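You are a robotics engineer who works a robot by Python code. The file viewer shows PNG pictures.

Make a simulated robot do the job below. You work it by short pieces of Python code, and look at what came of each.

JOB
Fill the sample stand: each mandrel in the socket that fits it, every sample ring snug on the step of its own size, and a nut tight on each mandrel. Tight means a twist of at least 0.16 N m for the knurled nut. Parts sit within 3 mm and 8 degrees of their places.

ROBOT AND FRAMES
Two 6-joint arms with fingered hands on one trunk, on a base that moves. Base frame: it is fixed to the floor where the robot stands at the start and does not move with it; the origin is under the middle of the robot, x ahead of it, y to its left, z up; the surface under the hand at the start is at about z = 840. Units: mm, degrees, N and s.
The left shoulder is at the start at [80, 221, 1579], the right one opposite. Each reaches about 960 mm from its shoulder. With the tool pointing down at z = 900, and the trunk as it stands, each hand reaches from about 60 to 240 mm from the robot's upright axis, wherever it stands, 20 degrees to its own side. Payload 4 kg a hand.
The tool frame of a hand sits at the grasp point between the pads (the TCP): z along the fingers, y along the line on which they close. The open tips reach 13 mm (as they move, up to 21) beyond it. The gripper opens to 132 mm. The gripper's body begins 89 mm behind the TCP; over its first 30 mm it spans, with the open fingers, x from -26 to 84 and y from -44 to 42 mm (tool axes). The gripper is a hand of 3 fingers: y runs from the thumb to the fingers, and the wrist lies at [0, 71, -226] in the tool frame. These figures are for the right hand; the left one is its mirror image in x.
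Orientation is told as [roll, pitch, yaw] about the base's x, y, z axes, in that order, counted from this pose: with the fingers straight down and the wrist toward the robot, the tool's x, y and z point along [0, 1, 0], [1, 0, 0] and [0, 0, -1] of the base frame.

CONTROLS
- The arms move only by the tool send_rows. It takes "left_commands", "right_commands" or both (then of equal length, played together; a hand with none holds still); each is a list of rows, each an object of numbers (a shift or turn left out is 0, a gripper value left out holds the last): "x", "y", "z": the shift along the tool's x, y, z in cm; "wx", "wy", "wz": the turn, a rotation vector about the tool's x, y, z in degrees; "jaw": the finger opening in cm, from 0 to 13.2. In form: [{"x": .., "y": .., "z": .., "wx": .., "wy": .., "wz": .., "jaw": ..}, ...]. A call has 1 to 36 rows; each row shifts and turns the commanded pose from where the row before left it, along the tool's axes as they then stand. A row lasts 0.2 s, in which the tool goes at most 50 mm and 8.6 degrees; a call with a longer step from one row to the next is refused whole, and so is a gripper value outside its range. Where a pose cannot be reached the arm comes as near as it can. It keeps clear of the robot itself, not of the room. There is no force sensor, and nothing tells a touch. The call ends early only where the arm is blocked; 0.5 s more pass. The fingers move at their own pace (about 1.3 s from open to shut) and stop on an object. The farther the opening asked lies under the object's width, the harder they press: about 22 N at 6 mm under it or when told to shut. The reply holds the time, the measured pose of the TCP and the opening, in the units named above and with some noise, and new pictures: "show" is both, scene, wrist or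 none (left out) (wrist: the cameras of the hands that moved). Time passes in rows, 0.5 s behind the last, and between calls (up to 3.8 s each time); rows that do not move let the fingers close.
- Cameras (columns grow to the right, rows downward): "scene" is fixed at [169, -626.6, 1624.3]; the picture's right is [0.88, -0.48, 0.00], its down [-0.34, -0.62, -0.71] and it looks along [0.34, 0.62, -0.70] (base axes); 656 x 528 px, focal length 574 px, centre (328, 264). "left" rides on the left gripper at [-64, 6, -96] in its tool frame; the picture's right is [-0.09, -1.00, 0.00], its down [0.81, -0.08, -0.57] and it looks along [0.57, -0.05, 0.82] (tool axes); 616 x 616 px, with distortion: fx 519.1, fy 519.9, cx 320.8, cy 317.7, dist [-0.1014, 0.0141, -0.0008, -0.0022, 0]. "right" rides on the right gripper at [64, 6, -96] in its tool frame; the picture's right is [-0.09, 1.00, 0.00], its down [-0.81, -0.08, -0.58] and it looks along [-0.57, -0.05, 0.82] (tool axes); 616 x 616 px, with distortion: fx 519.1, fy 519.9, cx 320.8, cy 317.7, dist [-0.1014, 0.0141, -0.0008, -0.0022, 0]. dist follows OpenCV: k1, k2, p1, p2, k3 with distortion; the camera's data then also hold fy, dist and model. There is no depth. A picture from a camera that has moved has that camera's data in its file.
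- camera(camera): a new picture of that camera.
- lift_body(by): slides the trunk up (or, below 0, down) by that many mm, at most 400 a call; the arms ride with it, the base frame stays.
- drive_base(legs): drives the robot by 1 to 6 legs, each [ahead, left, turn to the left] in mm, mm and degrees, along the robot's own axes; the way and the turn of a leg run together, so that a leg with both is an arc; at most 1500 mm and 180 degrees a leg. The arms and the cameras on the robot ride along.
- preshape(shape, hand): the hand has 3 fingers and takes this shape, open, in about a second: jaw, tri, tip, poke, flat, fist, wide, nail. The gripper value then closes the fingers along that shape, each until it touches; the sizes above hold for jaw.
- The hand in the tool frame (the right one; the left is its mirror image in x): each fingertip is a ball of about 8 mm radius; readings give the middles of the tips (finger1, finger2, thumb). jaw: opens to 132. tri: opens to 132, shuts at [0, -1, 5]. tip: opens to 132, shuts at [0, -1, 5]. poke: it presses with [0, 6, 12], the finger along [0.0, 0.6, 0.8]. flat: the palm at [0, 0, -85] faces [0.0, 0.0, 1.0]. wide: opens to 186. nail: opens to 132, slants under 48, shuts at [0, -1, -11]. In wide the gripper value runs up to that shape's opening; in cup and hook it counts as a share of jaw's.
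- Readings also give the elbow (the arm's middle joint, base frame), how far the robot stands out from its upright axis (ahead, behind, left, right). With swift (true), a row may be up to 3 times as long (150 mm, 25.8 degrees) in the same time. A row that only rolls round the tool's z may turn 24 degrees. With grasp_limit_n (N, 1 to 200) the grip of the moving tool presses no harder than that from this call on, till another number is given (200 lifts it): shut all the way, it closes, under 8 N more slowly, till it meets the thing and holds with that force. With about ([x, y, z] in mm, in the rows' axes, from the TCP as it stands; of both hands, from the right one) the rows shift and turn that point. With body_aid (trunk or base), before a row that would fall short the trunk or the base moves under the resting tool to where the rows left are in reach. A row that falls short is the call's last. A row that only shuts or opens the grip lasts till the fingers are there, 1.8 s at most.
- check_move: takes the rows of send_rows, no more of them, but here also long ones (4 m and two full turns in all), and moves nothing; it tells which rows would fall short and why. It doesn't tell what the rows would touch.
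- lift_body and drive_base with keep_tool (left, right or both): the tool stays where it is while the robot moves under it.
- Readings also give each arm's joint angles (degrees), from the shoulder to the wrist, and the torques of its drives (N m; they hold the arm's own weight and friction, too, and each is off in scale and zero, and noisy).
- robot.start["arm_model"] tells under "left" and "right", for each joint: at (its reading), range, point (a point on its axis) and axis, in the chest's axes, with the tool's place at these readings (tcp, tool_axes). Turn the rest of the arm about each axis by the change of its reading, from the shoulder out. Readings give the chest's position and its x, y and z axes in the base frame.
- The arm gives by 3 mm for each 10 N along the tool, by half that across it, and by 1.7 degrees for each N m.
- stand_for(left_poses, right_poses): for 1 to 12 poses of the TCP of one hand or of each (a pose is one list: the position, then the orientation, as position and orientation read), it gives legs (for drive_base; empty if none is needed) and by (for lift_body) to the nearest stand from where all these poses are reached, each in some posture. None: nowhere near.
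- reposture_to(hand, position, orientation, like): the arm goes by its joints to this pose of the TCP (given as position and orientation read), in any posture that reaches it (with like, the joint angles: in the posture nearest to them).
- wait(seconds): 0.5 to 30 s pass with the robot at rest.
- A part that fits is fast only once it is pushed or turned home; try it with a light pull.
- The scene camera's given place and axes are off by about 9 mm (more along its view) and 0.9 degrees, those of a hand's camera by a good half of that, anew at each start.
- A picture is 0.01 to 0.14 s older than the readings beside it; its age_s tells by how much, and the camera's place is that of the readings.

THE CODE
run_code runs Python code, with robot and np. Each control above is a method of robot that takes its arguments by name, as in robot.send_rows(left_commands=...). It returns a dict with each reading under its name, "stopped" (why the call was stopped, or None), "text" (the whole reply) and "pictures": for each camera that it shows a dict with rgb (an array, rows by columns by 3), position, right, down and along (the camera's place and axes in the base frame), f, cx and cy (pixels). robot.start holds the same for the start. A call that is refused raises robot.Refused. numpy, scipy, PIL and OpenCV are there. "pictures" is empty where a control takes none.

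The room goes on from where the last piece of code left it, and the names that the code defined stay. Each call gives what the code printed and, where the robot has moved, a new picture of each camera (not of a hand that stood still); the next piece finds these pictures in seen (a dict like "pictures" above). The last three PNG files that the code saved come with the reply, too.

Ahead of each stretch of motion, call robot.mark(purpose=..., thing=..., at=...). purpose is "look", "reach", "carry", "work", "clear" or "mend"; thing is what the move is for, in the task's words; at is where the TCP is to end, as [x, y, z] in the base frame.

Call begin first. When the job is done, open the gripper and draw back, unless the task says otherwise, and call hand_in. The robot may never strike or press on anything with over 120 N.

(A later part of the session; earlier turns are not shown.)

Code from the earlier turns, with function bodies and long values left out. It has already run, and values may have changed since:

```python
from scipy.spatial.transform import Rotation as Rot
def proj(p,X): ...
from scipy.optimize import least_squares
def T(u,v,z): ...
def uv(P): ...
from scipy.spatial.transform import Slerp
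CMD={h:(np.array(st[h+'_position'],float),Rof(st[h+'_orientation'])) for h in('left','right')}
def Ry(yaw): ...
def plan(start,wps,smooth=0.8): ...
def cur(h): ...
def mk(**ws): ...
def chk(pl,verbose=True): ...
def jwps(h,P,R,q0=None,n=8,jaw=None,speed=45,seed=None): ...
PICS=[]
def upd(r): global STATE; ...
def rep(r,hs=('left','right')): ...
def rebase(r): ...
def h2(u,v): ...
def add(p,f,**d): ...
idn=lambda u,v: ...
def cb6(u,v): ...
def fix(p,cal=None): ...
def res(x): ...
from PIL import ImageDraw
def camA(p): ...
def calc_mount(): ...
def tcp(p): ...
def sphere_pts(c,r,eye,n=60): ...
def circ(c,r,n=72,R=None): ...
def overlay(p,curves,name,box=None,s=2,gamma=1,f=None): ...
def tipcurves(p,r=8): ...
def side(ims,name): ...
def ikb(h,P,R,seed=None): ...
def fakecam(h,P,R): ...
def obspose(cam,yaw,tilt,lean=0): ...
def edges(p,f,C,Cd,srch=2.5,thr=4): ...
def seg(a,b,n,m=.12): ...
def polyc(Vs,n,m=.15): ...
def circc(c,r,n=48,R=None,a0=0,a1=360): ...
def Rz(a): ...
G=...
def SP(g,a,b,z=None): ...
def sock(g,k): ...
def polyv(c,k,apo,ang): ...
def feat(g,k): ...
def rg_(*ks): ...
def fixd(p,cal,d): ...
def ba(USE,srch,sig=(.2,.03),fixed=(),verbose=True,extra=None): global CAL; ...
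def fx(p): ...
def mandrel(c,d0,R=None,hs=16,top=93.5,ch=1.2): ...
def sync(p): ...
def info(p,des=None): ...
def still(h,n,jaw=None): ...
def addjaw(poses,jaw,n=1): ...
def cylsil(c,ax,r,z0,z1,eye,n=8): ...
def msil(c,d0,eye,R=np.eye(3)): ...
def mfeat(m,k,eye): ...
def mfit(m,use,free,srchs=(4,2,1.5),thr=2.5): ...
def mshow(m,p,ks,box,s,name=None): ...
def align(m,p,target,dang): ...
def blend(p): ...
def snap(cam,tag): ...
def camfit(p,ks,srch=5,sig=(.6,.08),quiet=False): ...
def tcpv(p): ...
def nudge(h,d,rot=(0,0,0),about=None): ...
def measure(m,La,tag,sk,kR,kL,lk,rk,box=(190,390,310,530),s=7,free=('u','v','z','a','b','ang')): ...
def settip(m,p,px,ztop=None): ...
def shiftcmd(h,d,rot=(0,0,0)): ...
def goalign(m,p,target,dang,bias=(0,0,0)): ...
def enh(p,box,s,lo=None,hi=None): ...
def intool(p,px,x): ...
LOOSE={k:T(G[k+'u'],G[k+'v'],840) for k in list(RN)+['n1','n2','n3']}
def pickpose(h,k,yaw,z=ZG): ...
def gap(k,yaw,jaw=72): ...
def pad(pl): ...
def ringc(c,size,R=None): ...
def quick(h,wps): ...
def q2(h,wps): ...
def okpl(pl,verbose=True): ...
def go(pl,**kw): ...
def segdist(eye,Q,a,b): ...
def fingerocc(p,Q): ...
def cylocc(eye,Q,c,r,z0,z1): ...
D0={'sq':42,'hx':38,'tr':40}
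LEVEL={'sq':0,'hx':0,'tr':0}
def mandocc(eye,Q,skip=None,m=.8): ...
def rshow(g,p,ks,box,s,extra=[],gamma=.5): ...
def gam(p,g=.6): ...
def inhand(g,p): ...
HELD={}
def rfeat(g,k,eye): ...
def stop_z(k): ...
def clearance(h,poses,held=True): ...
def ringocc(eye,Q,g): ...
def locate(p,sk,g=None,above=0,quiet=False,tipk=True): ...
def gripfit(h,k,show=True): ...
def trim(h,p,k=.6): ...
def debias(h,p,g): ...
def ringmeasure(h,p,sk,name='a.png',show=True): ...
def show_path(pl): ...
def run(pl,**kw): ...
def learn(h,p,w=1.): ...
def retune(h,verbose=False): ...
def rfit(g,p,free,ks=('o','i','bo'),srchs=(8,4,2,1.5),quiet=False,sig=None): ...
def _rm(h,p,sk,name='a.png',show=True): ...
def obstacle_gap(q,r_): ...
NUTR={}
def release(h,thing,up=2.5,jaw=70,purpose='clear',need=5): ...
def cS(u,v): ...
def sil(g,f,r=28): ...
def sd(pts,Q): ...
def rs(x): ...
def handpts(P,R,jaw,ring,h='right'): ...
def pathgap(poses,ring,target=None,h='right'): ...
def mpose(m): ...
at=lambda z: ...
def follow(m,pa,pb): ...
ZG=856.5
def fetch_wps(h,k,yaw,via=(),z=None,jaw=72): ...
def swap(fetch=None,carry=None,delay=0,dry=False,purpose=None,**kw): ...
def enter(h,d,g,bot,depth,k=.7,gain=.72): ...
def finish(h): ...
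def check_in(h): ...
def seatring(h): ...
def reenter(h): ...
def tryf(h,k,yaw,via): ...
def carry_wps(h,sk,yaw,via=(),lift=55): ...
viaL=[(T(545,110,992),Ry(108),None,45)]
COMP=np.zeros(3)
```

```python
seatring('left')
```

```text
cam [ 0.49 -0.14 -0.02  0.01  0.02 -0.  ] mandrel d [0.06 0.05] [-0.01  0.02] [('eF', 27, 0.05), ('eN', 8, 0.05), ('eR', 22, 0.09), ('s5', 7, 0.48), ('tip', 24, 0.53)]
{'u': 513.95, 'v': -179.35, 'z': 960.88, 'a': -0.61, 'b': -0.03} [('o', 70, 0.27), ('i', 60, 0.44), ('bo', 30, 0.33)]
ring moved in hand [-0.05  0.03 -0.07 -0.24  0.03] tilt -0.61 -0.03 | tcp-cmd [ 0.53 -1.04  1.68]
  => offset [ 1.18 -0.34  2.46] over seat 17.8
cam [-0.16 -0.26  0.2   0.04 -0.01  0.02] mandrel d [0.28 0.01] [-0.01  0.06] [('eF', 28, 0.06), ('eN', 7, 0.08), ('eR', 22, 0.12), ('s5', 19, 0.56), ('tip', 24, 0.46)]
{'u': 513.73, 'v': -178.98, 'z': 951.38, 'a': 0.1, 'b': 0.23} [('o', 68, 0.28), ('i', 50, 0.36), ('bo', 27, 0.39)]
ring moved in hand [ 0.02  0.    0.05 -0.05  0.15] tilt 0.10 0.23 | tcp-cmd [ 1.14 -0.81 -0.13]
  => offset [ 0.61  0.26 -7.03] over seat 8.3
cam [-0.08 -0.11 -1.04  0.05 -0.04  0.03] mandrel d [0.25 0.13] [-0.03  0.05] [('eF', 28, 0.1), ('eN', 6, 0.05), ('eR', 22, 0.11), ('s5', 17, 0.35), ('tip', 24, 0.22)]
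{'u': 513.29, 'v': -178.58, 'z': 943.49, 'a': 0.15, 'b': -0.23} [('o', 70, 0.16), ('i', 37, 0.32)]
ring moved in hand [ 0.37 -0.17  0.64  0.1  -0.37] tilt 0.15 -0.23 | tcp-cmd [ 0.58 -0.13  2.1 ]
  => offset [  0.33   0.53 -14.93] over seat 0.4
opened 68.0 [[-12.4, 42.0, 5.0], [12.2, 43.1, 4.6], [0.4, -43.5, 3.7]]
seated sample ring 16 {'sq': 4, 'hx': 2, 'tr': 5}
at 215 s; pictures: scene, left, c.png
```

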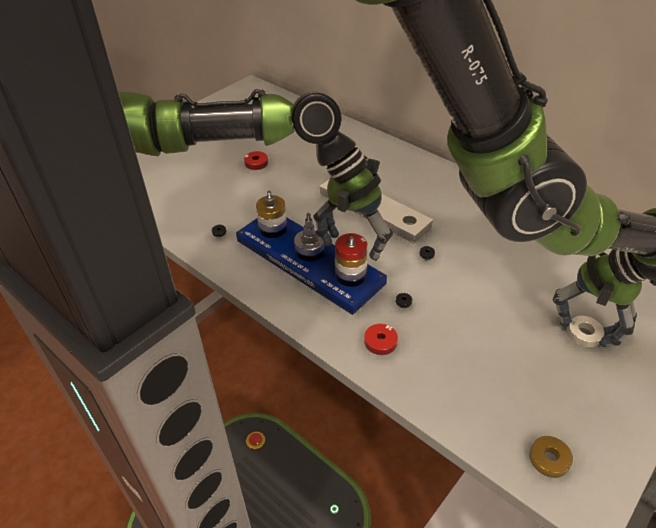

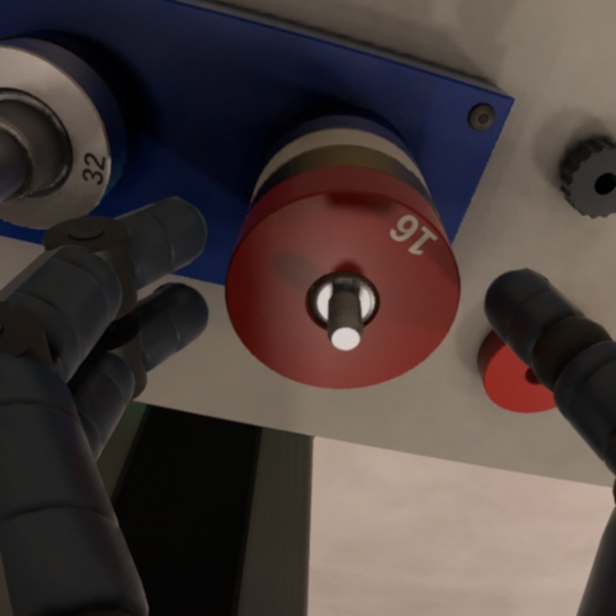

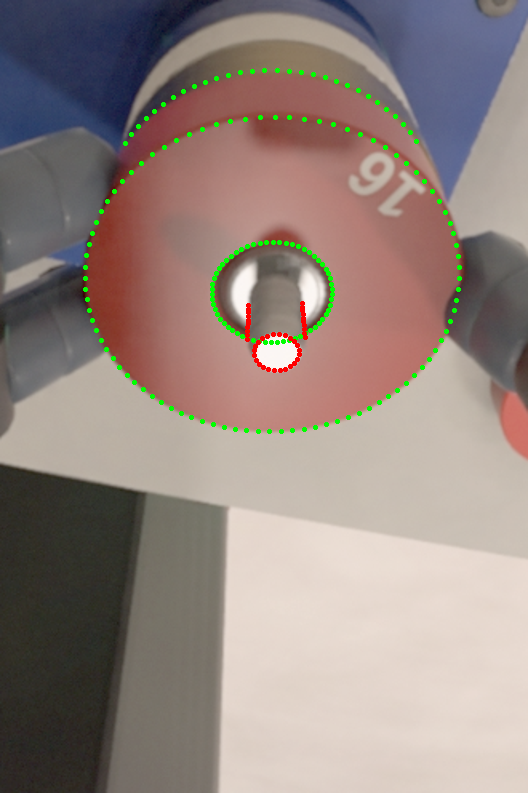

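```python
COMP=np.array([-1.2,-.3,0])
viaR=[(T(600,-270,985),Ry(-63),None,45)]
print([(y,gap('r2',y)) for y in(95,110,125)])
swap(fetch=('left','r2',108,()),carry=('right','hx',-55,viaR,55),delay=0,dry=True)
```

```text
[(95, np.float64(212.7)), (110, np.float64(226.4)), (125, np.float64(217.6))]
left gaps [5, 6, 10, 19, 15, 27, 33, 37, 61, 79, 93, 118, 149, 177, 193, 198, 199, 199]
right gaps [319, 319, 318, 306, 275, 237, 198, 161, 125, 92, 63, 39, 28, 22, 24, 19, 27, 19, 15, 13, 12]
left [[514, -180, 946], [514, -178, 963], [519, -165, 983], [532, -131, 988], [546, -91, 988], [561, -51, 989], [576, -12, 989], [590, 28, 988], [604, 66, 979], [618, 104, 966], [632, 142, 953], [646, 180, 939], [658, 212, 924], [665, 231, 903], [667, 237, 884], [668, 238, 869], [668, 238, 858], [668, 238, 856], [668, 238, 856], [668, 238, 856], [668, 238, 856]]
right [[685, -550, 858], [685, -550, 869], [684, -549, 893], [679, -531, 914], [668, -495, 926], [656, -455, 937], [644, -415, 947], [632, -375, 957], [620, -336, 968], [608, -296, 978], [593, -256, 986], [576, -217, 989], [559, -178, 993], [542, -140, 996], [526, -106, 997], [516, -83, 994], [513, -76, 982], [513, -75, 965], [513, -75, 947], [513, -75, 934], [513, -75, 931]]
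True
at 215 s; pictures: scene
```

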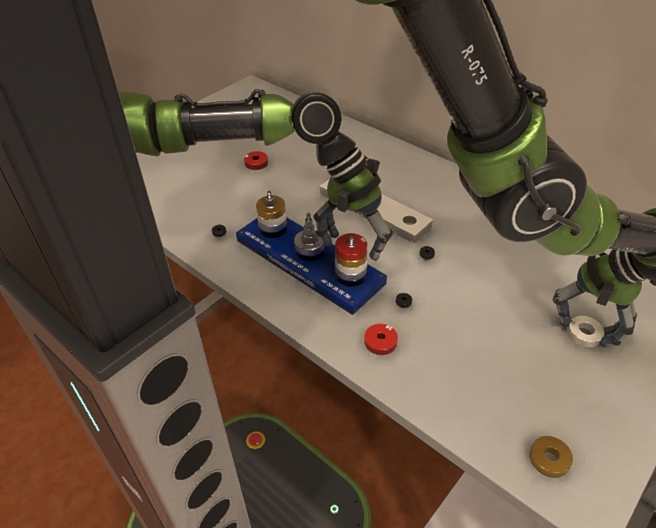

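```python
swap(fetch=('left','r2',108,()),carry=('right','hx',-55,viaR,55),delay=0); COMP=np.zeros(3)
```

```text
left gaps [5, 6, 10, 19, 15, 27, 33, 37, 61, 79, 93, 118, 149, 177, 193, 198, 199, 199]
right gaps [319, 319, 318, 306, 275, 237, 198, 161, 125, 92, 63, 39, 28, 22, 24, 19, 27, 19, 15, 13, 12]
t 221.0 rows 21
{'u': 666.52, 'v': 238.13, 'z': 856.21} [('o', 64, 0.39), ('i', 38, 0.36), ('bo', 30, 0.37)]
r2 in hand [1.6  1.23 0.69] tcp-cmd [ 0.82 -0.35  0.41] w 49.3
cam [ 0.07  0.11  0.48 -0.03 -0.02  0.03] mandrel d [-0.06  0.04] [ 0.02 -0.02] [('eF', 33, 0.05), ('eN', 25, 0.06), ('s4', 18, 0.39), ('s5', 20, 0.2), ('tip', 22, 0.25)]
{'u': 511.56, 'v': -77.82, 'z': 930.73, 'a': 0.03, 'b': -0.26} [('o', 58, 0.32), ('i', 39, 0.36), ('bo', 26, 0.58)]
ring moved in hand [-0.44  0.99  0.1   0.22 -0.29] tilt 0.03 -0.26 | tcp-cmd [ 0.82  0.07 -0.57]
  => offset [0.13 1.19 3.42] over seat 19.7
at 221 s; pictures: scene, right, left, b.png, a.png
```

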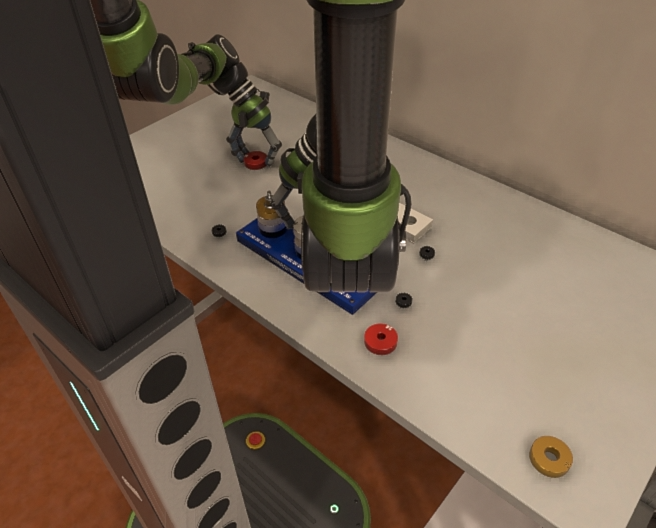

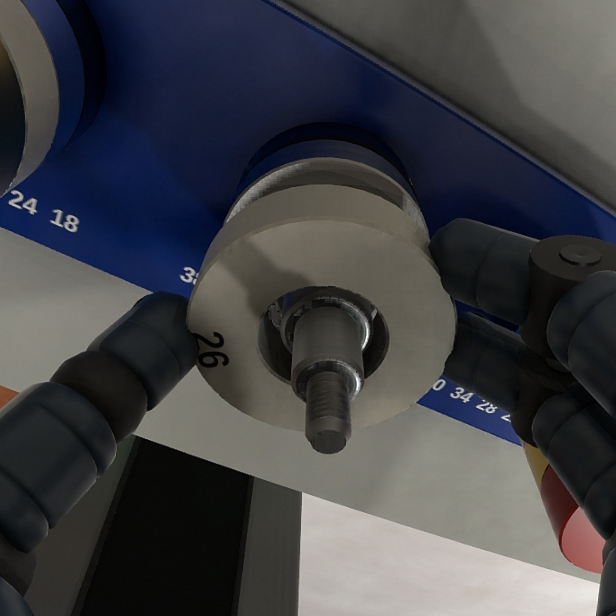

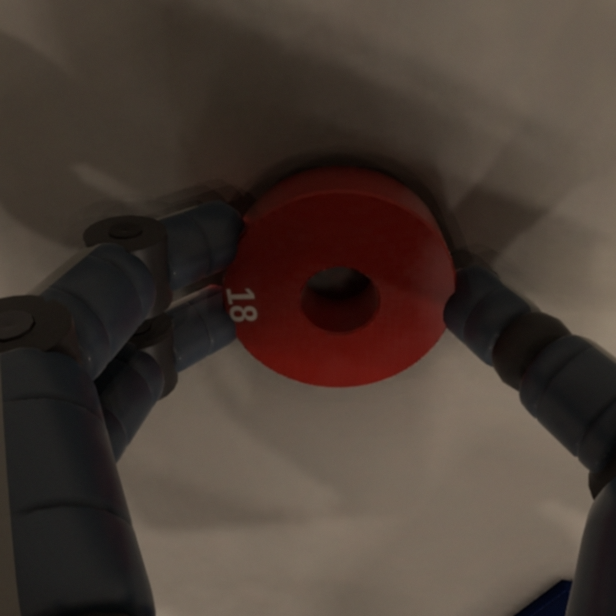

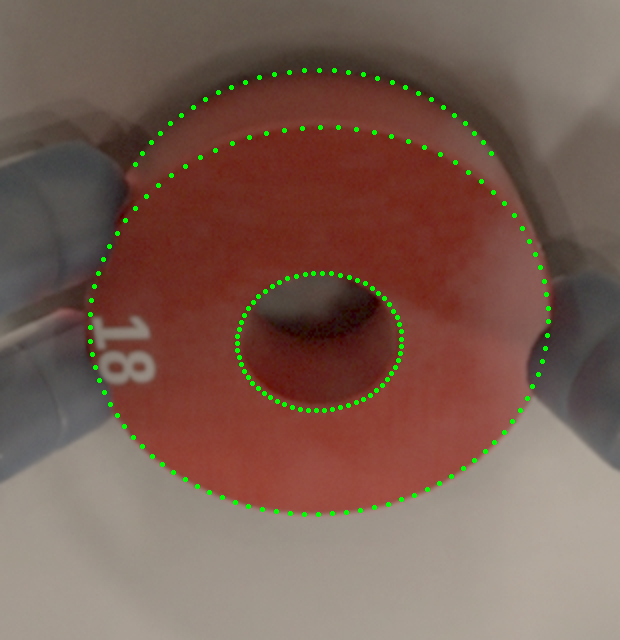

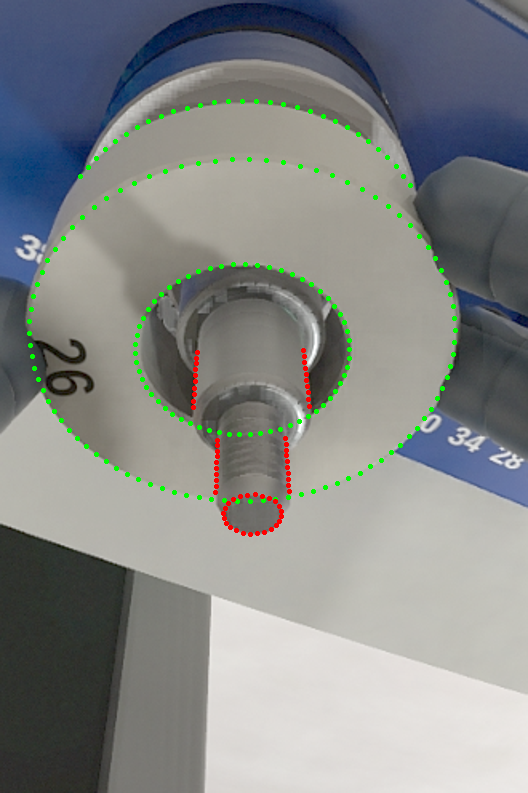

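```python
P,R=CMD['right']; P2=P-[0,0,20]
def ngap(P,R,jaw,h,skip):
    best=1e9
    for q,r_ in handpts(P,R,jaw,False,h):
        for k in D0:
            if k==skip: continue
            c=sock(G,k); rr=np.linalg.norm((q-c)[:2]); z=q[2]-864.2
            for R_,top in [(28,16*LEVEL[k]),(NUTR.get(k,4),96)]: best=min(best,np.hypot(max(rr-R_,0),max(z-top,0))-r_)
    return round(best,1)
print(ngap(P2,R,70,'right','hx'),ngap(P2,R,50,'right','hx'))
assert ngap(P2,R,70,'right','hx')>5
seatring('right')
```

```text
17.0 20.5
cam [-0.14  0.72  0.16 -0.05 -0.03  0.03] mandrel d [0.   0.04] [ 0.01 -0.02] [('eF', 32, 0.11), ('eN', 27, 0.04), ('s4', 18, 0.37), ('s5', 18, 0.12), ('tip', 23, 0.27)]
{'u': 511.33, 'v': -79.54, 'z': 922.52, 'a': 0.33, 'b': -0.4} [('o', 56, 0.4), ('i', 44, 0.31), ('bo', 27, 0.6)]
ring moved in hand [-0.02  0.04  0.03  0.3  -0.19] tilt 0.33 -0.40 | tcp-cmd [ 0.64 -0.84 -0.09]
  => offset [-0.13 -0.45 -4.79] over seat 11.5
cam [-0.71  0.53  0.53 -0.04 -0.03 -0.  ] mandrel d [ 0.02 -0.05] [ 0.02 -0.02] [('eF', 30, 0.11), ('eN', 28, 0.08), ('s4', 20, 0.26), ('s5', 17, 0.11), ('tip', 24, 0.41)]
{'u': 512.11, 'v': -79.1, 'z': 911.64, 'a': 0.16, 'b': -0.11} [('o', 56, 0.27), ('i', 15, 0.18)]
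ring moved in hand [ 0.4   0.12  1.01 -0.14  0.25] tilt 0.16 -0.11 | tcp-cmd [ 0.97 -0.69  2.03]
  => offset [  0.56   0.05 -15.67] over seat 0.6
opened 68.7 [[12.3, 43.2, 4.9], [-11.9, 42.6, 5.0], [0.6, -44.1, 4.5]]
seated sample ring 26 {'sq': 4, 'hx': 3, 'tr': 5}
at 225 s; pictures: scene, right, c.png
```

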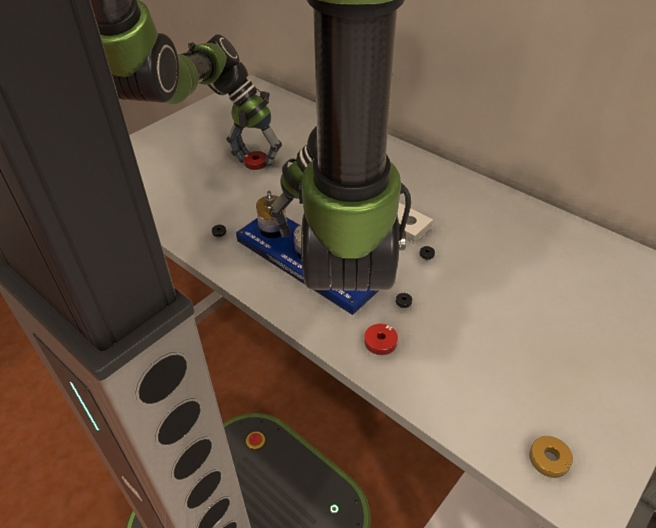

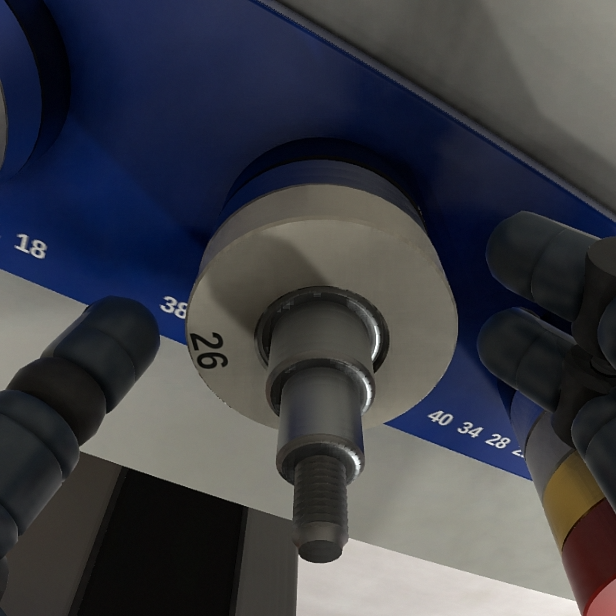

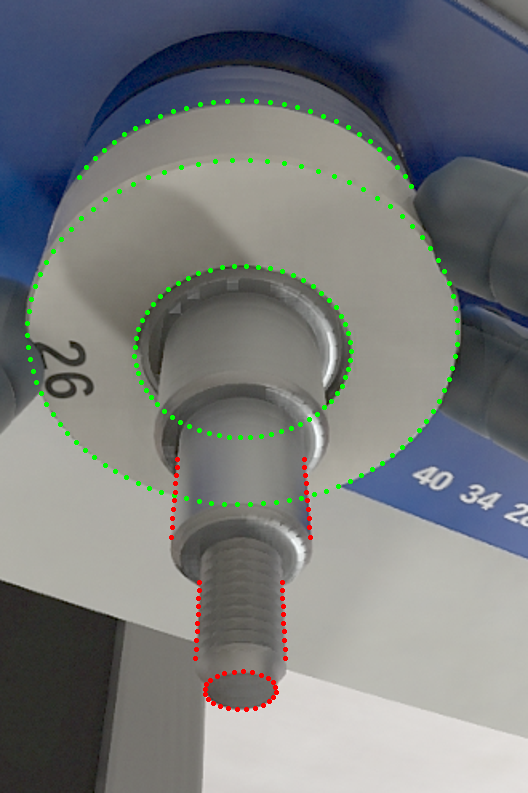

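```python
COMP=np.array([-1.0,-.2,0])
viaR=[(T(548,-260,992),Ry(-78),None,45),(T(510,-470,950),Ry(-103),None,45)]
swap(fetch=('right','20',-110,viaR),carry=('left','sq',108,(),70),delay=2,dry=True)
```

```text
right gaps [5, 5, 11, 24, 16, 18, 21, 16, 24, 31, 34, 38, 58, 90, 126, 165, 205, 243, 282, 316, 336, 343, 344, 344]
left gaps [201, 201, 201, 198, 177, 143, 105, 70, 48, 26, 23, 22, 27, 22, 20, 19]
right [[513, -76, 914], [513, -76, 933], [513, -78, 959], [515, -89, 981], [522, -123, 988], [530, -165, 989], [538, -208, 989], [544, -239, 990], [546, -250, 991], [547, -255, 991], [546, -271, 990], [540, -307, 983], [532, -349, 974], [524, -391, 966], [517, -432, 958], [506, -473, 949], [489, -512, 942], [470, -550, 934], [453, -584, 924], [443, -603, 904], [440, -610, 885], [440, -611, 869], [440, -611, 859], [440, -611, 856], [440, -611, 856]]
left [[668, 238, 857], [668, 238, 857], [668, 238, 858], [668, 238, 870], [668, 238, 894], [663, 231, 922], [645, 206, 939], [621, 172, 953], [597, 139, 967], [573, 105, 980], [549, 73, 993], [531, 46, 1000], [518, 28, 999], [512, 21, 992], [512, 21, 982], [512, 21, 972], [512, 21, 964], [512, 21, 963], [512, 21, 963], [512, 21, 963], [512, 21, 963], [512, 21, 963], [512, 21, 963], [512, 21, 963], [512, 21, 963]]
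True
at 225 s; pictures: scene
```

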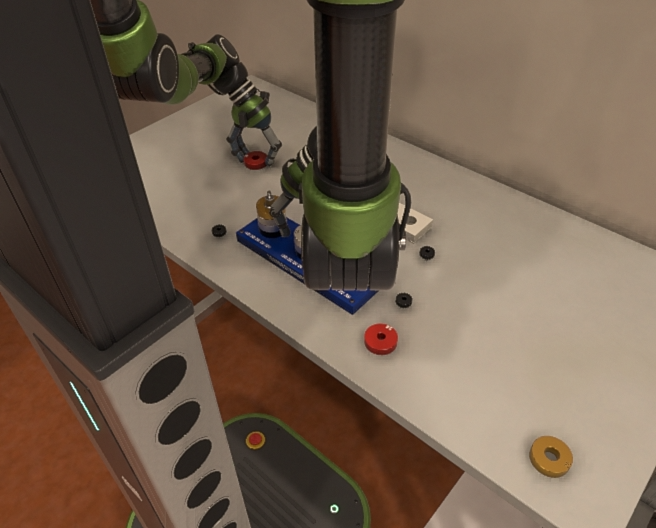

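```python
def fetch_wps(h,k,yaw,via=(),z=None,jaw=72):
    z=z or ZG
    P0,R0_=CMD[h]; P,R=pickpose(h,k,yaw,z); nxt=via[0][0] if via else P; Rx=via[0][1] if via else R
    D=(nxt-P0)*[1,1,0]; d=D/np.linalg.norm(D); top=P0*[1,1,0]; w=[]; zt=max(990,P0[2]+24)
    if P0[2]<950: w+=[(top+[0,0,958],None,None,28)]
    s=55
    while s<np.linalg.norm(D)-20 and min(np.linalg.norm((top+d*s-sock(G,q))[:2]) for q in D0)<82: s+=5
    Rm=Slerp([0,1],Rot.from_matrix([R0_,Rx]))(min(1,s/np.linalg.norm(D))).as_matrix()
    w+=[(top+[0,0,zt-3]+d*(6 if P0[2]<950 else 0),None,None,28),(top+[0,0,zt]+d*s,Rm,jaw,45)]+list(via)
    prev=w[-1][0]; e=(prev-P)*[1,1,0]; e*=min(22,np.linalg.norm(e)*.3)/np.linalg.norm(e)
    w+=[(P+[0,0,70]+e,R,jaw,45),(P+[0,0,36],R,jaw,30),(P,R,jaw,16)]
    return w
print(tryf('right','20',-110,viaR))
swap(fetch=('right','20',-110,viaR),carry=('left','sq',108,(),70),delay=3); COMP=np.zeros(3)
```

```text
(True, 22, 5)
right gaps [5, 5, 12, 23, 16, 17, 21, 18, 32, 52, 84, 119, 159, 200, 239, 279, 314, 335, 343, 344, 344]
left gaps [201, 201, 201, 198, 177, 143, 105, 70, 48, 26, 23, 22, 27, 22, 20, 19]
t 231.8 rows 22
{'u': 437.34, 'v': -614.89, 'z': 856.68} [('o', 71, 0.48), ('i', 60, 0.18), ('bo', 23, 0.84)]
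20 in hand [-1.22  2.24  0.52] tcp-cmd [-0.32 -2.4   0.69] w 49.6
cam [-0.45 -0.27  0.09  0.01  0.   -0.01] mandrel d [ 0.07 -0.15] [0.03 0.01] [('eF', 39, 0.09), ('eL', 33, 0.13), ('tip', 18, 0.29)]
{'u': 509.22, 'v': 20.48, 'z': 963.42, 'a': -0.23, 'b': -0.26} [('o', 60, 0.24), ('i', 43, 0.22), ('bo', 30, 0.19)]
ring moved in hand [ 0.25  0.07  0.11 -0.24 -0.24] tilt -0.23 -0.26 | tcp-cmd [-1.27 -0.79  1.11]
  => offset [-1.39 -0.48  5.  ] over seat 20.3
at 232 s; pictures: scene, right, left, b.png, a.png
```

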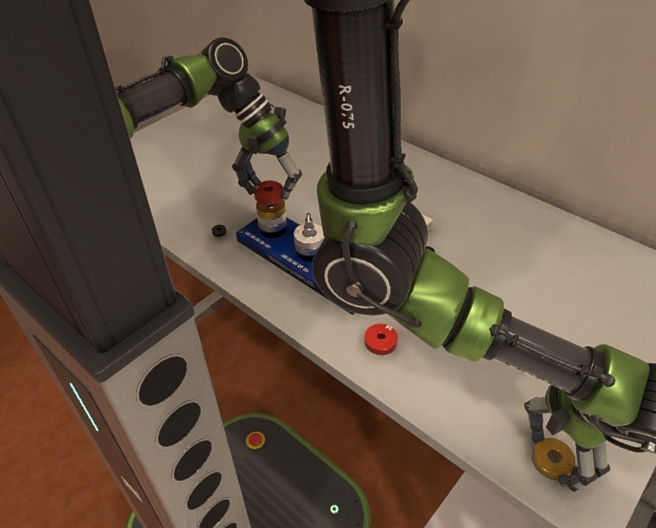

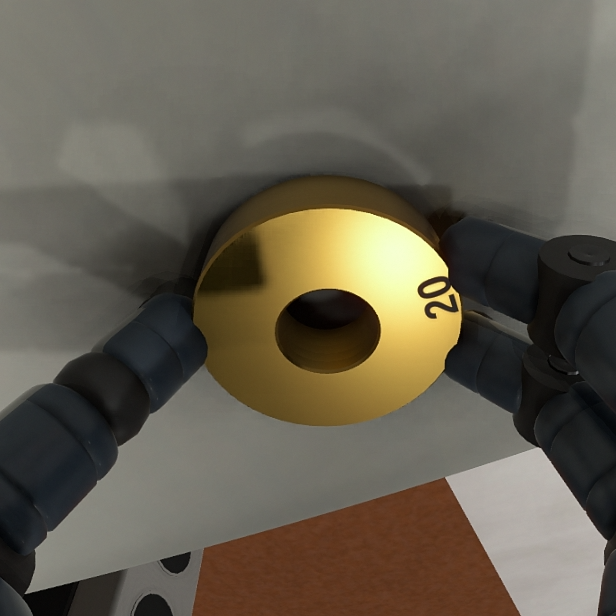

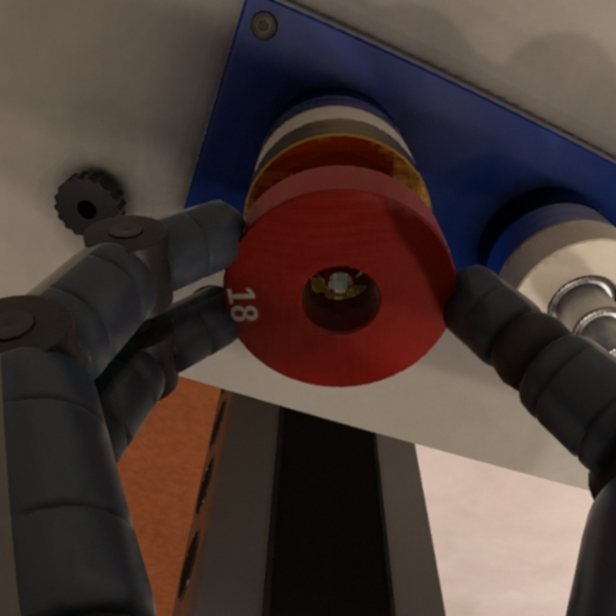

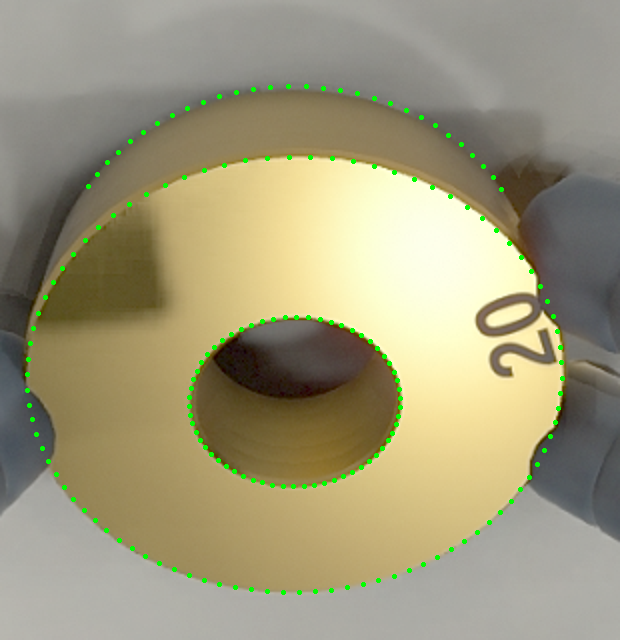

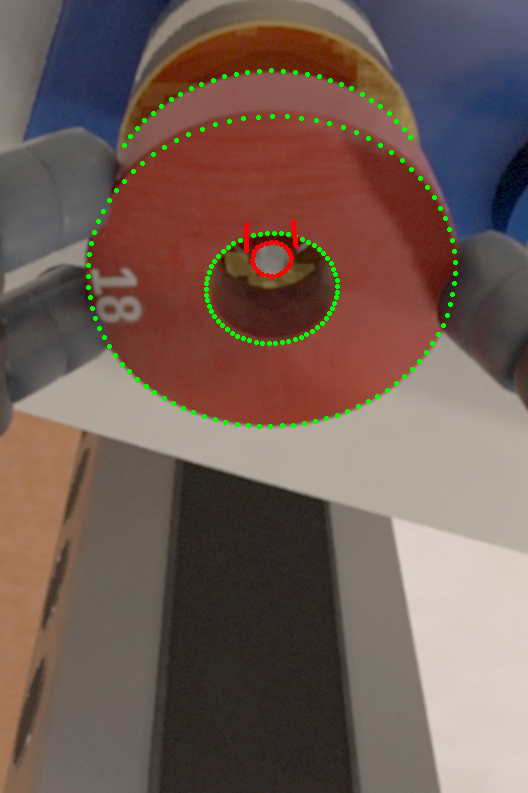

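```python
seatring('left')
```

```text
cam [-0.63 -0.38  0.59 -0.02  0.01 -0.03] mandrel d [-0.12 -0.22] [ 0.05 -0.02] [('eF', 38, 0.09), ('eN', 3, 0.09), ('eL', 32, 0.16), ('s5', 15, 0.77), ('tip', 21, 0.19)]
{'u': 510.44, 'v': 20.71, 'z': 953.04, 'a': -0.01, 'b': -0.31} [('o', 59, 0.29), ('i', 48, 0.22), ('bo', 30, 0.34)]
ring moved in hand [ 0.34 -0.82 -0.23  0.17 -0.13] tilt -0.01 -0.31 | tcp-cmd [-1.44 -0.05  1.27]
  => offset [ 0.08 -0.08 -5.38] over seat 9.9
cam [-1.12 -0.5  -0.42  0.    0.   -0.02] mandrel d [ 0.1  -0.31] [0.05 0.01] [('eF', 38, 0.09), ('eN', 8, 0.12), ('eL', 30, 0.14), ('s5', 18, 0.37), ('tip', 21, 0.22)]
{'u': 511.5, 'v': 20.92, 'z': 943.41, 'a': 0.12, 'b': -0.39} [('o', 58, 0.13), ('i', 31, 0.22)]
ring moved in hand [0.08 0.23 0.81 0.12 0.05] tilt 0.12 -0.39 | tcp-cmd [-0.42 -0.09  3.25]
  => offset [  0.9    0.26 -15.  ] over seat 0.3
opened 68.3 [[-12.2, 42.4, 5.2], [11.4, 42.7, 4.6], [0.2, -44.1, 4.1]]
seated sample ring 18 {'sq': 5, 'hx': 3, 'tr': 5}
at 236 s; pictures: scene, left, c.png
```

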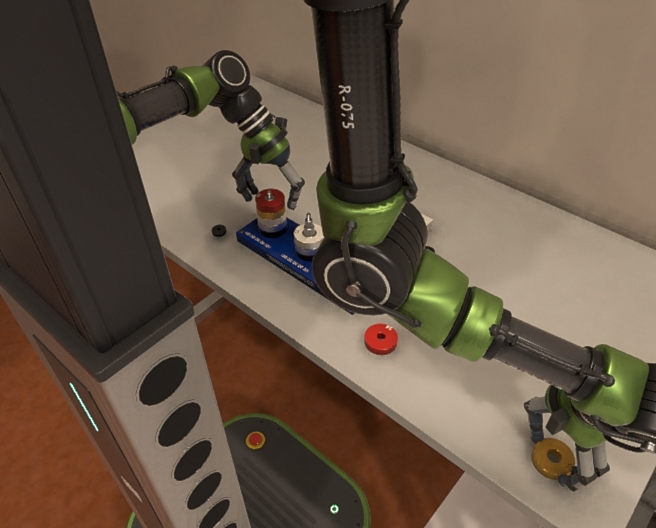

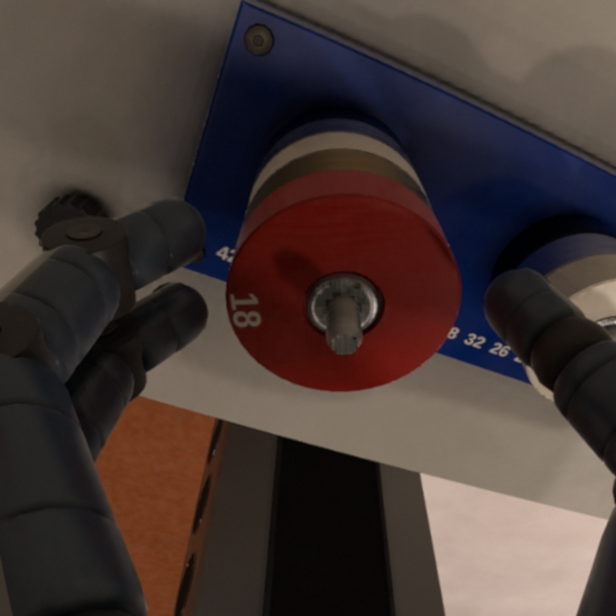

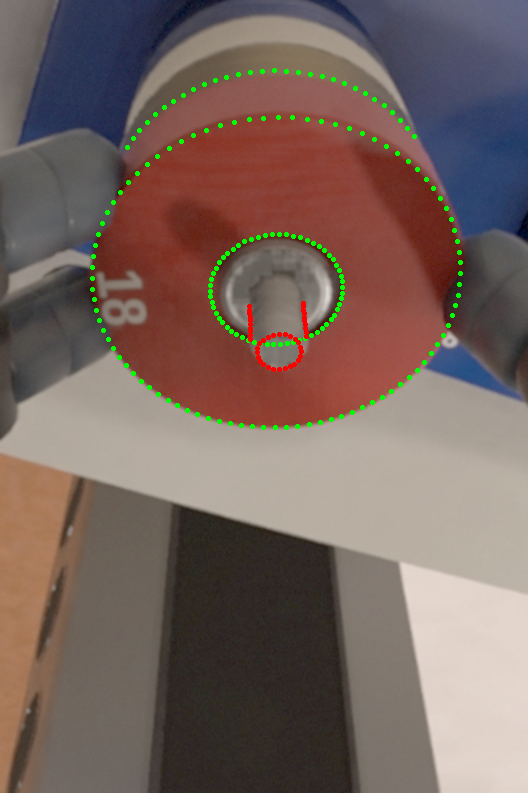

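```python
tags={q['tag']:q for q in PICS}
print(list(tags)[-30:])
from PIL import Image
def cut(p,c,r=60,s=4,g=.5):
    a=(255*(p['rgb']/255.)**g).astype('uint8'); return Image.fromarray(a).crop((c[0]-r,c[1]-r,c[0]+r,c[1]+r)).resize((int(2*r*s),)*2,Image.LANCZOS)
ims=[cut(tags['stop30'],(62,298)),cut(tags['grip22'],(100,556)),cut(tags['stop16'],(565,162)),cut(tags['grip22'],(20,180),90,4*60/90)]
W=Image.new('RGB',(960,960))
for i,m in enumerate(ims): W.paste(m,(480*(i%2),480*(i//2)))
W.save('a.png')
```

```text
['grip24', 'stop36', 'in36', 'home36', 'grip30', 'stop30', 'in30', 'home30', 'grip22', 'stop24', 'in24', 'home24', 'gripr1', 'stop22', 'stop22b', 'in22', 'home22', 'grip26', 'stop16', 'stop16_', 'in16', 'home16', 'gripr2', 'stop26', 'in26', 'home26', 'grip20', 'stop18', 'in18', 'home18']
at 236 s; pictures: a.png
```

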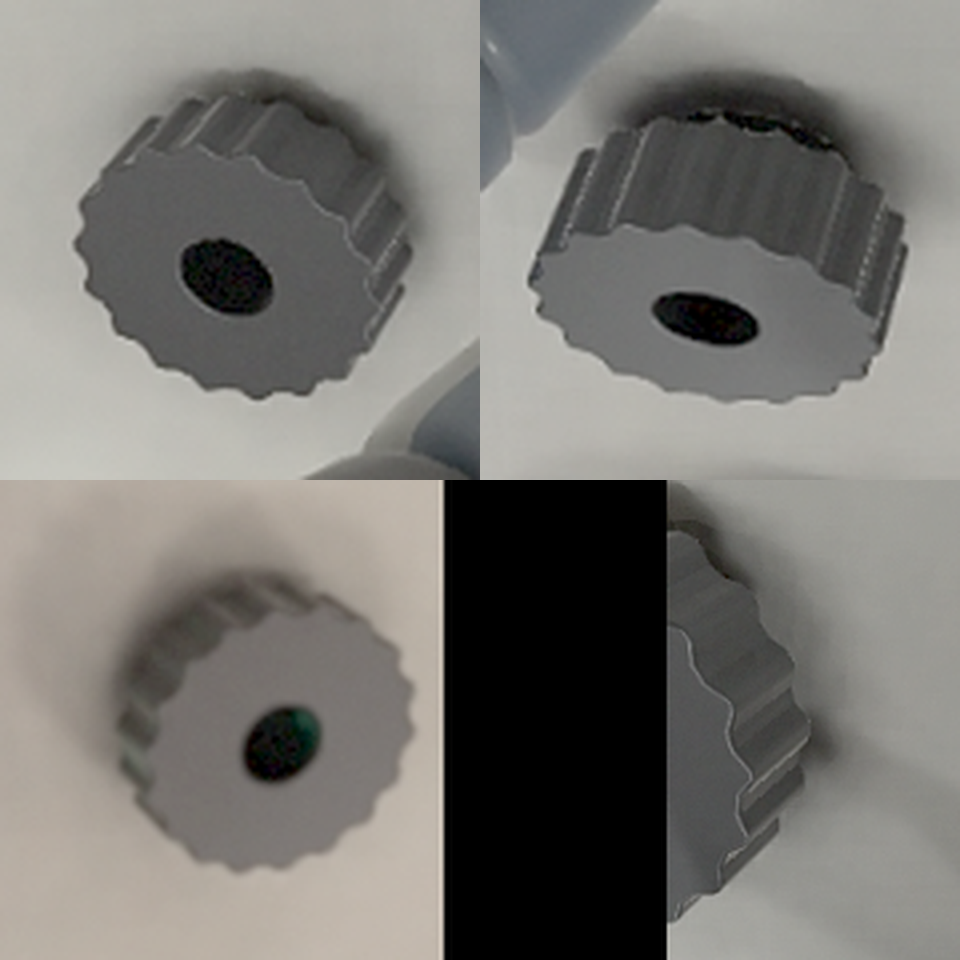

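```python
ND=dict(Rx=14.2,df=1.0,rb=4.3,Hb=11.5,N=18)
def nfeat(g,k,eye):
    c,R=mpose(g); az=np.arctan2(*(eye-c)[[1,0]]); o=[]
    for e in(0,.003):
        if k=='i': t=np.linspace(0,2*np.pi,36,endpoint=False)+e; r=g['rb']+0*t; z=0
        else:
            N=g['N']; j=np.arange(N*4); fr=np.array([.14,.36,.64,.86])[j%4]; t=np.radians(g['ph'])+2*np.pi*(j//4+fr)/N+e
            r=g['Rx']-g['df']*np.abs(np.sin(N*(t-np.radians(g['ph']))/2)); z=0 if k=='o' else -g['Hb']
        o.append(c+np.c_[r*np.cos(t),r*np.sin(t),z+0*t]@R.T)
    return o
def nvis(g,k,eye,C):
    if k!='b': return np.ones(len(C),bool)
    c,R=mpose(g); e=(eye-c)[:2]; d=(C-c)[:,:2]; return d@e/np.linalg.norm(d,axis=1)/np.linalg.norm(e)>.45
def nfit(g,ps,free,ks=('i','o','b'),srchs=(4,2,1.5),sig=None,quiet=False,occ=True):
    g=dict(g); xs=np.array([g[k] for k in free]); sg=np.array([(sig or {}).get(k,10. if k=='ph' else 4.) for k in free]); fs=[fx(p) for p in ps]; pgs=[gam(p,.5) for p in ps]
    for s in srchs:
        E=[]
        for p,f,pg in zip(ps,fs,pgs):
            eye=f['position']
            for k in ks:
                C,Cd=nfeat(g,k,eye); i,w,n=edges(pg,f,C,Cd,srch=s,thr=1.5); keep=nvis(g,k,eye,C[i])
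                if occ and len(i): keep&=~fingerocc(p,C[i])
                if keep.sum()>1: E.append((k,f,i[keep],w[keep],n[keep]))
        def rs(x,parts=False):
            gg=dict(g); gg.update(zip(free,x)); r=[((proj(f,nfeat(gg,k,f['position'])[0][i]).reshape(-1,2)-w)*n).sum(1) for k,f,i,w,n in E]
            if parts: return r
            r=np.concatenate(r)/max(.6,s/3); return np.r_[np.sign(r)*np.sqrt(np.log1p(r*r))*.4,(x-xs)/sg]
        so=least_squares(rs,np.array([g[k] for k in free])); g.update(zip(free,so.x))
    g['cost']=float(np.mean(np.minimum(np.abs(np.concatenate(rs(so.x,True))),1.5)))
    if not quiet: print({k:round(float(g[k]),2) for k in list(free)+['cost']},[(e[0],len(r),round(float(np.median(np.abs(r))),2)) for e,r in zip(E,rs(so.x,True))])
    return g
def nshow(g,p,r=70,s=3.4,extra=[]):
    f=fx(p); eye=f['position']; w=proj(f,mpose(g)[0]).astype(int)
    pts=[q[None] for k in('i','o','b') for C in [nfeat(g,k,eye)[0]] for q in C[nvis(g,k,eye,C)]]
    im=overlay(p,[],None,(w[0]-r,w[1]-r,w[0]+r,w[1]+r),s,.5,f); d=ImageDraw.Draw(im)
    for C,col in [(np.vstack(pts),(0,255,0))]+extra:
        for a in (proj(f,C).reshape(-1,2)-(w-r)+.5)*s-.5: d.ellipse([a[0]-1,a[1]-1,a[0]+1,a[1]+1],fill=col)
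    return im
def tile(ims,name,n=2):
    w,h_=ims[0].size; W=Image.new('RGB',(w*min(n,len(ims)),h_*((len(ims)+n-1)//n)))
    for i,m in enumerate(ims): W.paste(m,(w*(i%n),h_*(i//n)))
    W.save(name)
def nstart(g,ps):
    g=nfit(g,ps,['u','v'],('i',),(8,4,2),quiet=True,occ=False)
    return min([nfit(dict(g,ph=ph),ps,['u','v','z','ph'],('i','o'),(2.5,1.5),quiet=True,sig=dict(z=1)) for ph in range(0,20,4)],key=lambda g:g['cost'])
NUT={}; ims=[]
for k,ts in(('n1',['stop30','in30','stop36','stop18']),('n3',['stop16','stop16_','in16','home22'])):
    ps=[tags[t] for t in ts]; w=uv(LOOSE[k]); g=dict(ND,u=w[0],v=w[1],z=855.,a=0.,b=0.,ph=0.)
    g=nstart(g,ps); g=nfit(g,ps,['u','v','z','ph','Rx','df','rb','Hb'],srchs=(2.5,1.5,1.5)); NUT[k]=g; ims+=[nshow(g,ps[0],56,4.2),nshow(g,ps[2],56,4.2)]
tile(ims,'a.png')
```

```text
{'u': 446.56, 'v': 112.31, 'z': 854.63, 'ph': 18.14, 'Rx': 13.59, 'df': -1.08, 'rb': 4.36, 'Hb': 9.67, 'cost': 0.33} [('i', 36, 0.15), ('o', 64, 0.21), ('b', 20, 0.23), ('i', 36, 0.21), ('o', 44, 0.32), ('b', 23, 0.19), ('i', 25, 0.27), ('o', 30, 0.19), ('b', 19, 0.36), ('i', 36, 0.29), ('o', 43, 0.22), ('b', 19, 0.34)]
{'u': 539.85, 'v': -280.51, 'z': 855.22, 'ph': -0.76, 'Rx': 14.07, 'df': -0.49, 'rb': 4.16, 'Hb': 10.2, 'cost': 0.37} [('i', 36, 0.24), ('o', 67, 0.28), ('b', 9, 0.36), ('i', 36, 0.18), ('o', 58, 0.35), ('b', 12, 0.3), ('i', 36, 0.16), ('o', 44, 0.28), ('b', 10, 0.55), ('o', 18, 0.28), ('b', 18, 0.6)]
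at 236 s; pictures: a.png
```

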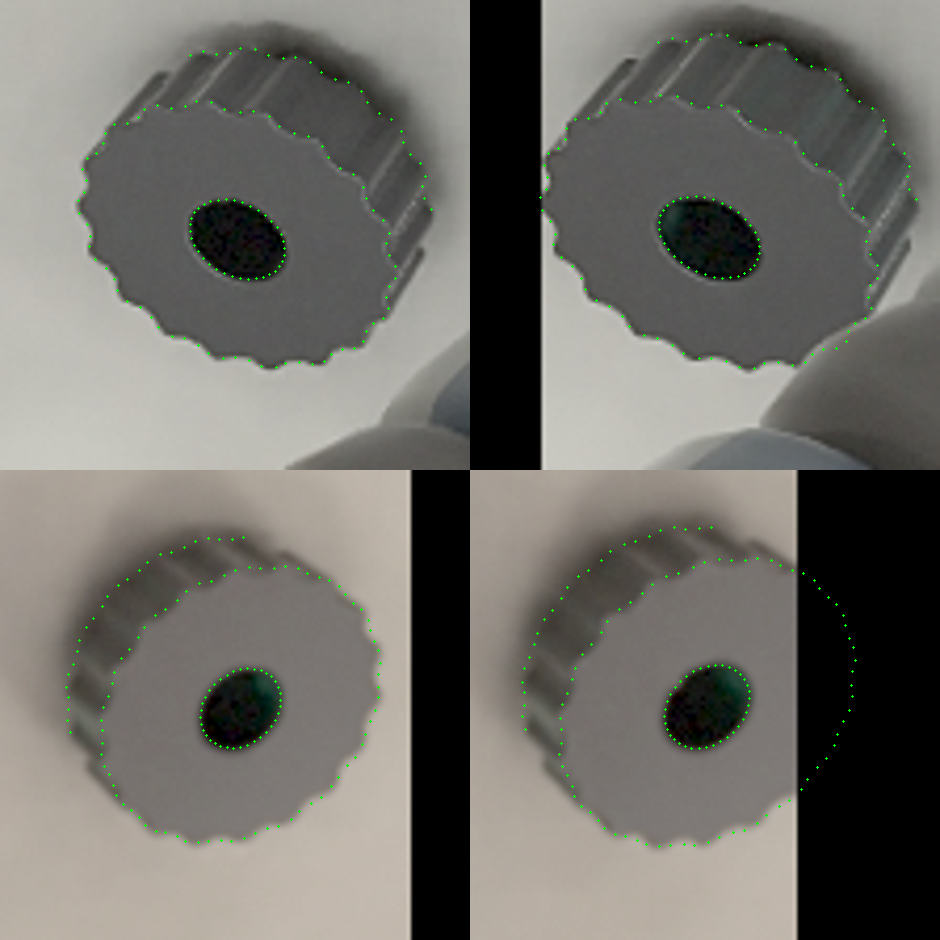

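```python
ND=dict(Rm=14.3,A=.45,rb=4.3,Hb=10.,N=18)
def nfeat(g,k,eye):
    c,R=mpose(g); o=[]
    for e in(0,.003):
        if k=='i': t=np.linspace(0,2*np.pi,36,endpoint=False)+e; r=g['rb']+0*t; z=0
        else:
            N=g['N']; t=np.radians(g['ph'])+2*np.pi*np.arange(N*6)/N/6+e
            r=g['Rm']+g['A']*np.cos(N*(t-np.radians(g['ph']))); z=0 if k=='o' else -g['Hb']
        o.append(c+np.c_[r*np.cos(t),r*np.sin(t),z+0*t]@R.T)
    return o
def nstart(g,ps):
    g=nfit(g,ps,['u','v'],('i',),(8,4,2),quiet=True,occ=False)
    return min([nfit(dict(g,ph=ph),ps,['u','v','z','ph'],('i','o'),(2.5,1.5),quiet=True,sig=dict(z=1)) for ph in range(0,20,4)],key=lambda g:g['cost'])
NUT={}; ims=[]
for k,ts in(('n1',['stop30','in30','stop36','stop18']),('n3',['stop16','stop16_','in16','home22'])):
    ps=[tags[t] for t in ts]; w=uv(LOOSE[k]); g=dict(ND,u=w[0],v=w[1],z=855.,a=0.,b=0.,ph=0.)
    g=nstart(g,ps); g=nfit(g,ps,['u','v','z','ph','Rm','A','rb','Hb'],srchs=(2.5,1.5,1.5)); NUT[k]=g; ims+=[nshow(g,ps[0],56,4.2),nshow(g,ps[2],56,4.2)]
tile(ims,'a.png')
# which hand pictures show n2?
for t,q in tags.items():
    if q['cam']=='scene': continue
    f=fx(q); X=LOOSE['n2']+[0,0,15]
    if (X-f['position'])@f['along']>30:
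        w=proj(f,X); 
        if 30<w[0]<586 and 30<w[1]<586 and np.hypot((X-f['position'])@f['right'],(X-f['position'])@f['down'])<(X-f['position'])@f['along']: print(t,w.round(),np.linalg.norm(X-f['position']).round())
```

```text
{'u': 446.6, 'v': 112.27, 'z': 854.67, 'ph': 8.24, 'Rm': 14.3, 'A': 0.47, 'rb': 4.36, 'Hb': 9.6, 'cost': 0.33} [('i', 36, 0.16), ('o', 91, 0.15), ('b', 33, 0.24), ('i', 36, 0.2), ('o', 66, 0.32), ('b', 36, 0.24), ('i', 25, 0.28), ('o', 44, 0.19), ('b', 36, 0.21), ('i', 36, 0.26), ('o', 64, 0.18), ('b', 29, 0.36)]
{'u': 539.88, 'v': -280.46, 'z': 855.29, 'ph': 11.7, 'Rm': 14.27, 'A': 0.44, 'rb': 4.16, 'Hb': 9.92, 'cost': 0.31} [('i', 36, 0.26), ('o', 102, 0.16), ('b', 21, 0.39), ('i', 36, 0.19), ('o', 94, 0.21), ('b', 26, 0.33), ('i', 36, 0.16), ('o', 71, 0.2), ('b', 18, 0.31), ('o', 36, 0.31), ('b', 28, 0.34)]
grip_m3 [527. 362.] 198.0
at 236 s; pictures: a.png
```

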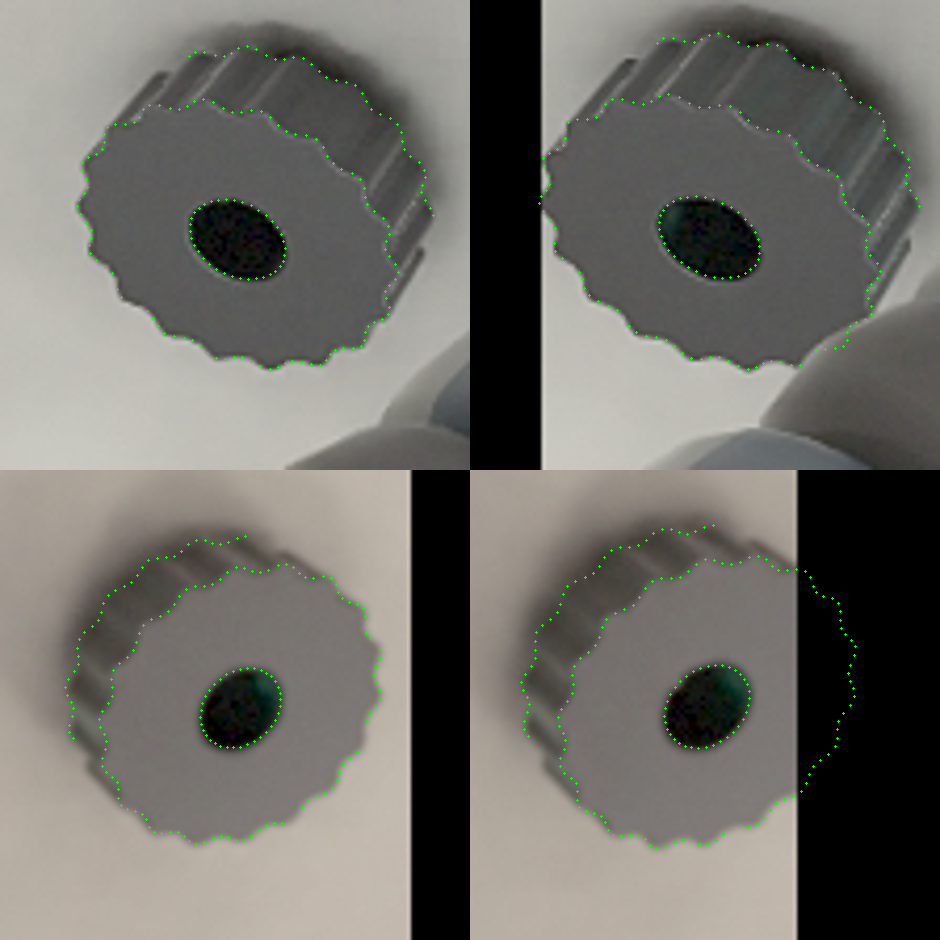

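```python
ND=dict(Rm=14.3,A=.46,rb=4.3,Hb=9.8,N=18)
for k in NUT: LOOSE[k]=T(NUT[k]['u'],NUT[k]['v'],840)
def nutpose(h,k,yaw,z=856.):
    R=Ry(yaw); return LOOSE[k]+[0,0,z-840]-R@np.array([0,1.5,0]),R
retune('left'); P0,R0=CMD['left']
for yaw in(60,65,70,75,80):
    P,R=nutpose('left','n1',yaw)
    w=[(P0+[0,0,26],None,None,22),(T(498,62,982),Ry((108+yaw)/2-6),60,35),(P+[0,0,90]+T(10,-6,0),R,48,40),(P+[0,0,36],R,48,30),(P,R,48,16)]
    pl={'left':plan(cur('left'),w)}; print(yaw,okpl(pl),len(pl['left']),pathgap([cur('left')]+pl['left'],False,None,'left'))
```

```text
CHECK FAILED ['left hand would fall short: row 8 (row 8: joint 5 at its end (1 is at the shoulder); short by 5.0 mm and 1.0 degrees; another posture of the arm reaches the last pose; with body_aid the robot looks for a place from which the rows are in reach)']
60 False 14 [5, 5, 8, 12, 9, 8, 13, 16, 33, 52, 45, 32, 25, 22]
65 True 14 [5, 5, 8, 12, 9, 8, 12, 15, 35, 50, 46, 35, 29, 26]
CHECK FAILED ["left hand would fall short: row 8, 9, 10 (row 8: the arm would meet the robot's body; short by 25.0 mm and 3.0 degrees; another posture of the arm reaches the last pose; with body_aid the robot looks for a place from which the rows are in reach)"]
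70 False 13 [5, 5, 8, 12, 7, 8, 12, 25, 44, 50, 40, 34, 32]
CHECK FAILED ["left hand would fall short: row 7, 8, 9, 10 (row 7: the arm would meet the robot's body; short by 7.0 mm and 1.0 degrees; another posture of the arm reaches the last pose; with body_aid the robot looks for a place from which the rows are in reach)"]
75 False 13 [5, 5, 8, 12, 6, 8, 12, 27, 42, 46, 44, 39, 37]
CHECK FAILED ["left hand would fall short: row 7, 8, 9 (row 7: the arm would meet the robot's body; short by 33.0 mm and 3.0 degrees; another posture of the arm reaches the last pose; with body_aid the robot looks for a place from which the rows are in reach)"]
80 False 12 [5, 5, 8, 11, 5, 9, 17, 35, 41, 43, 44, 43]
at 236 s; pictures: scene
```

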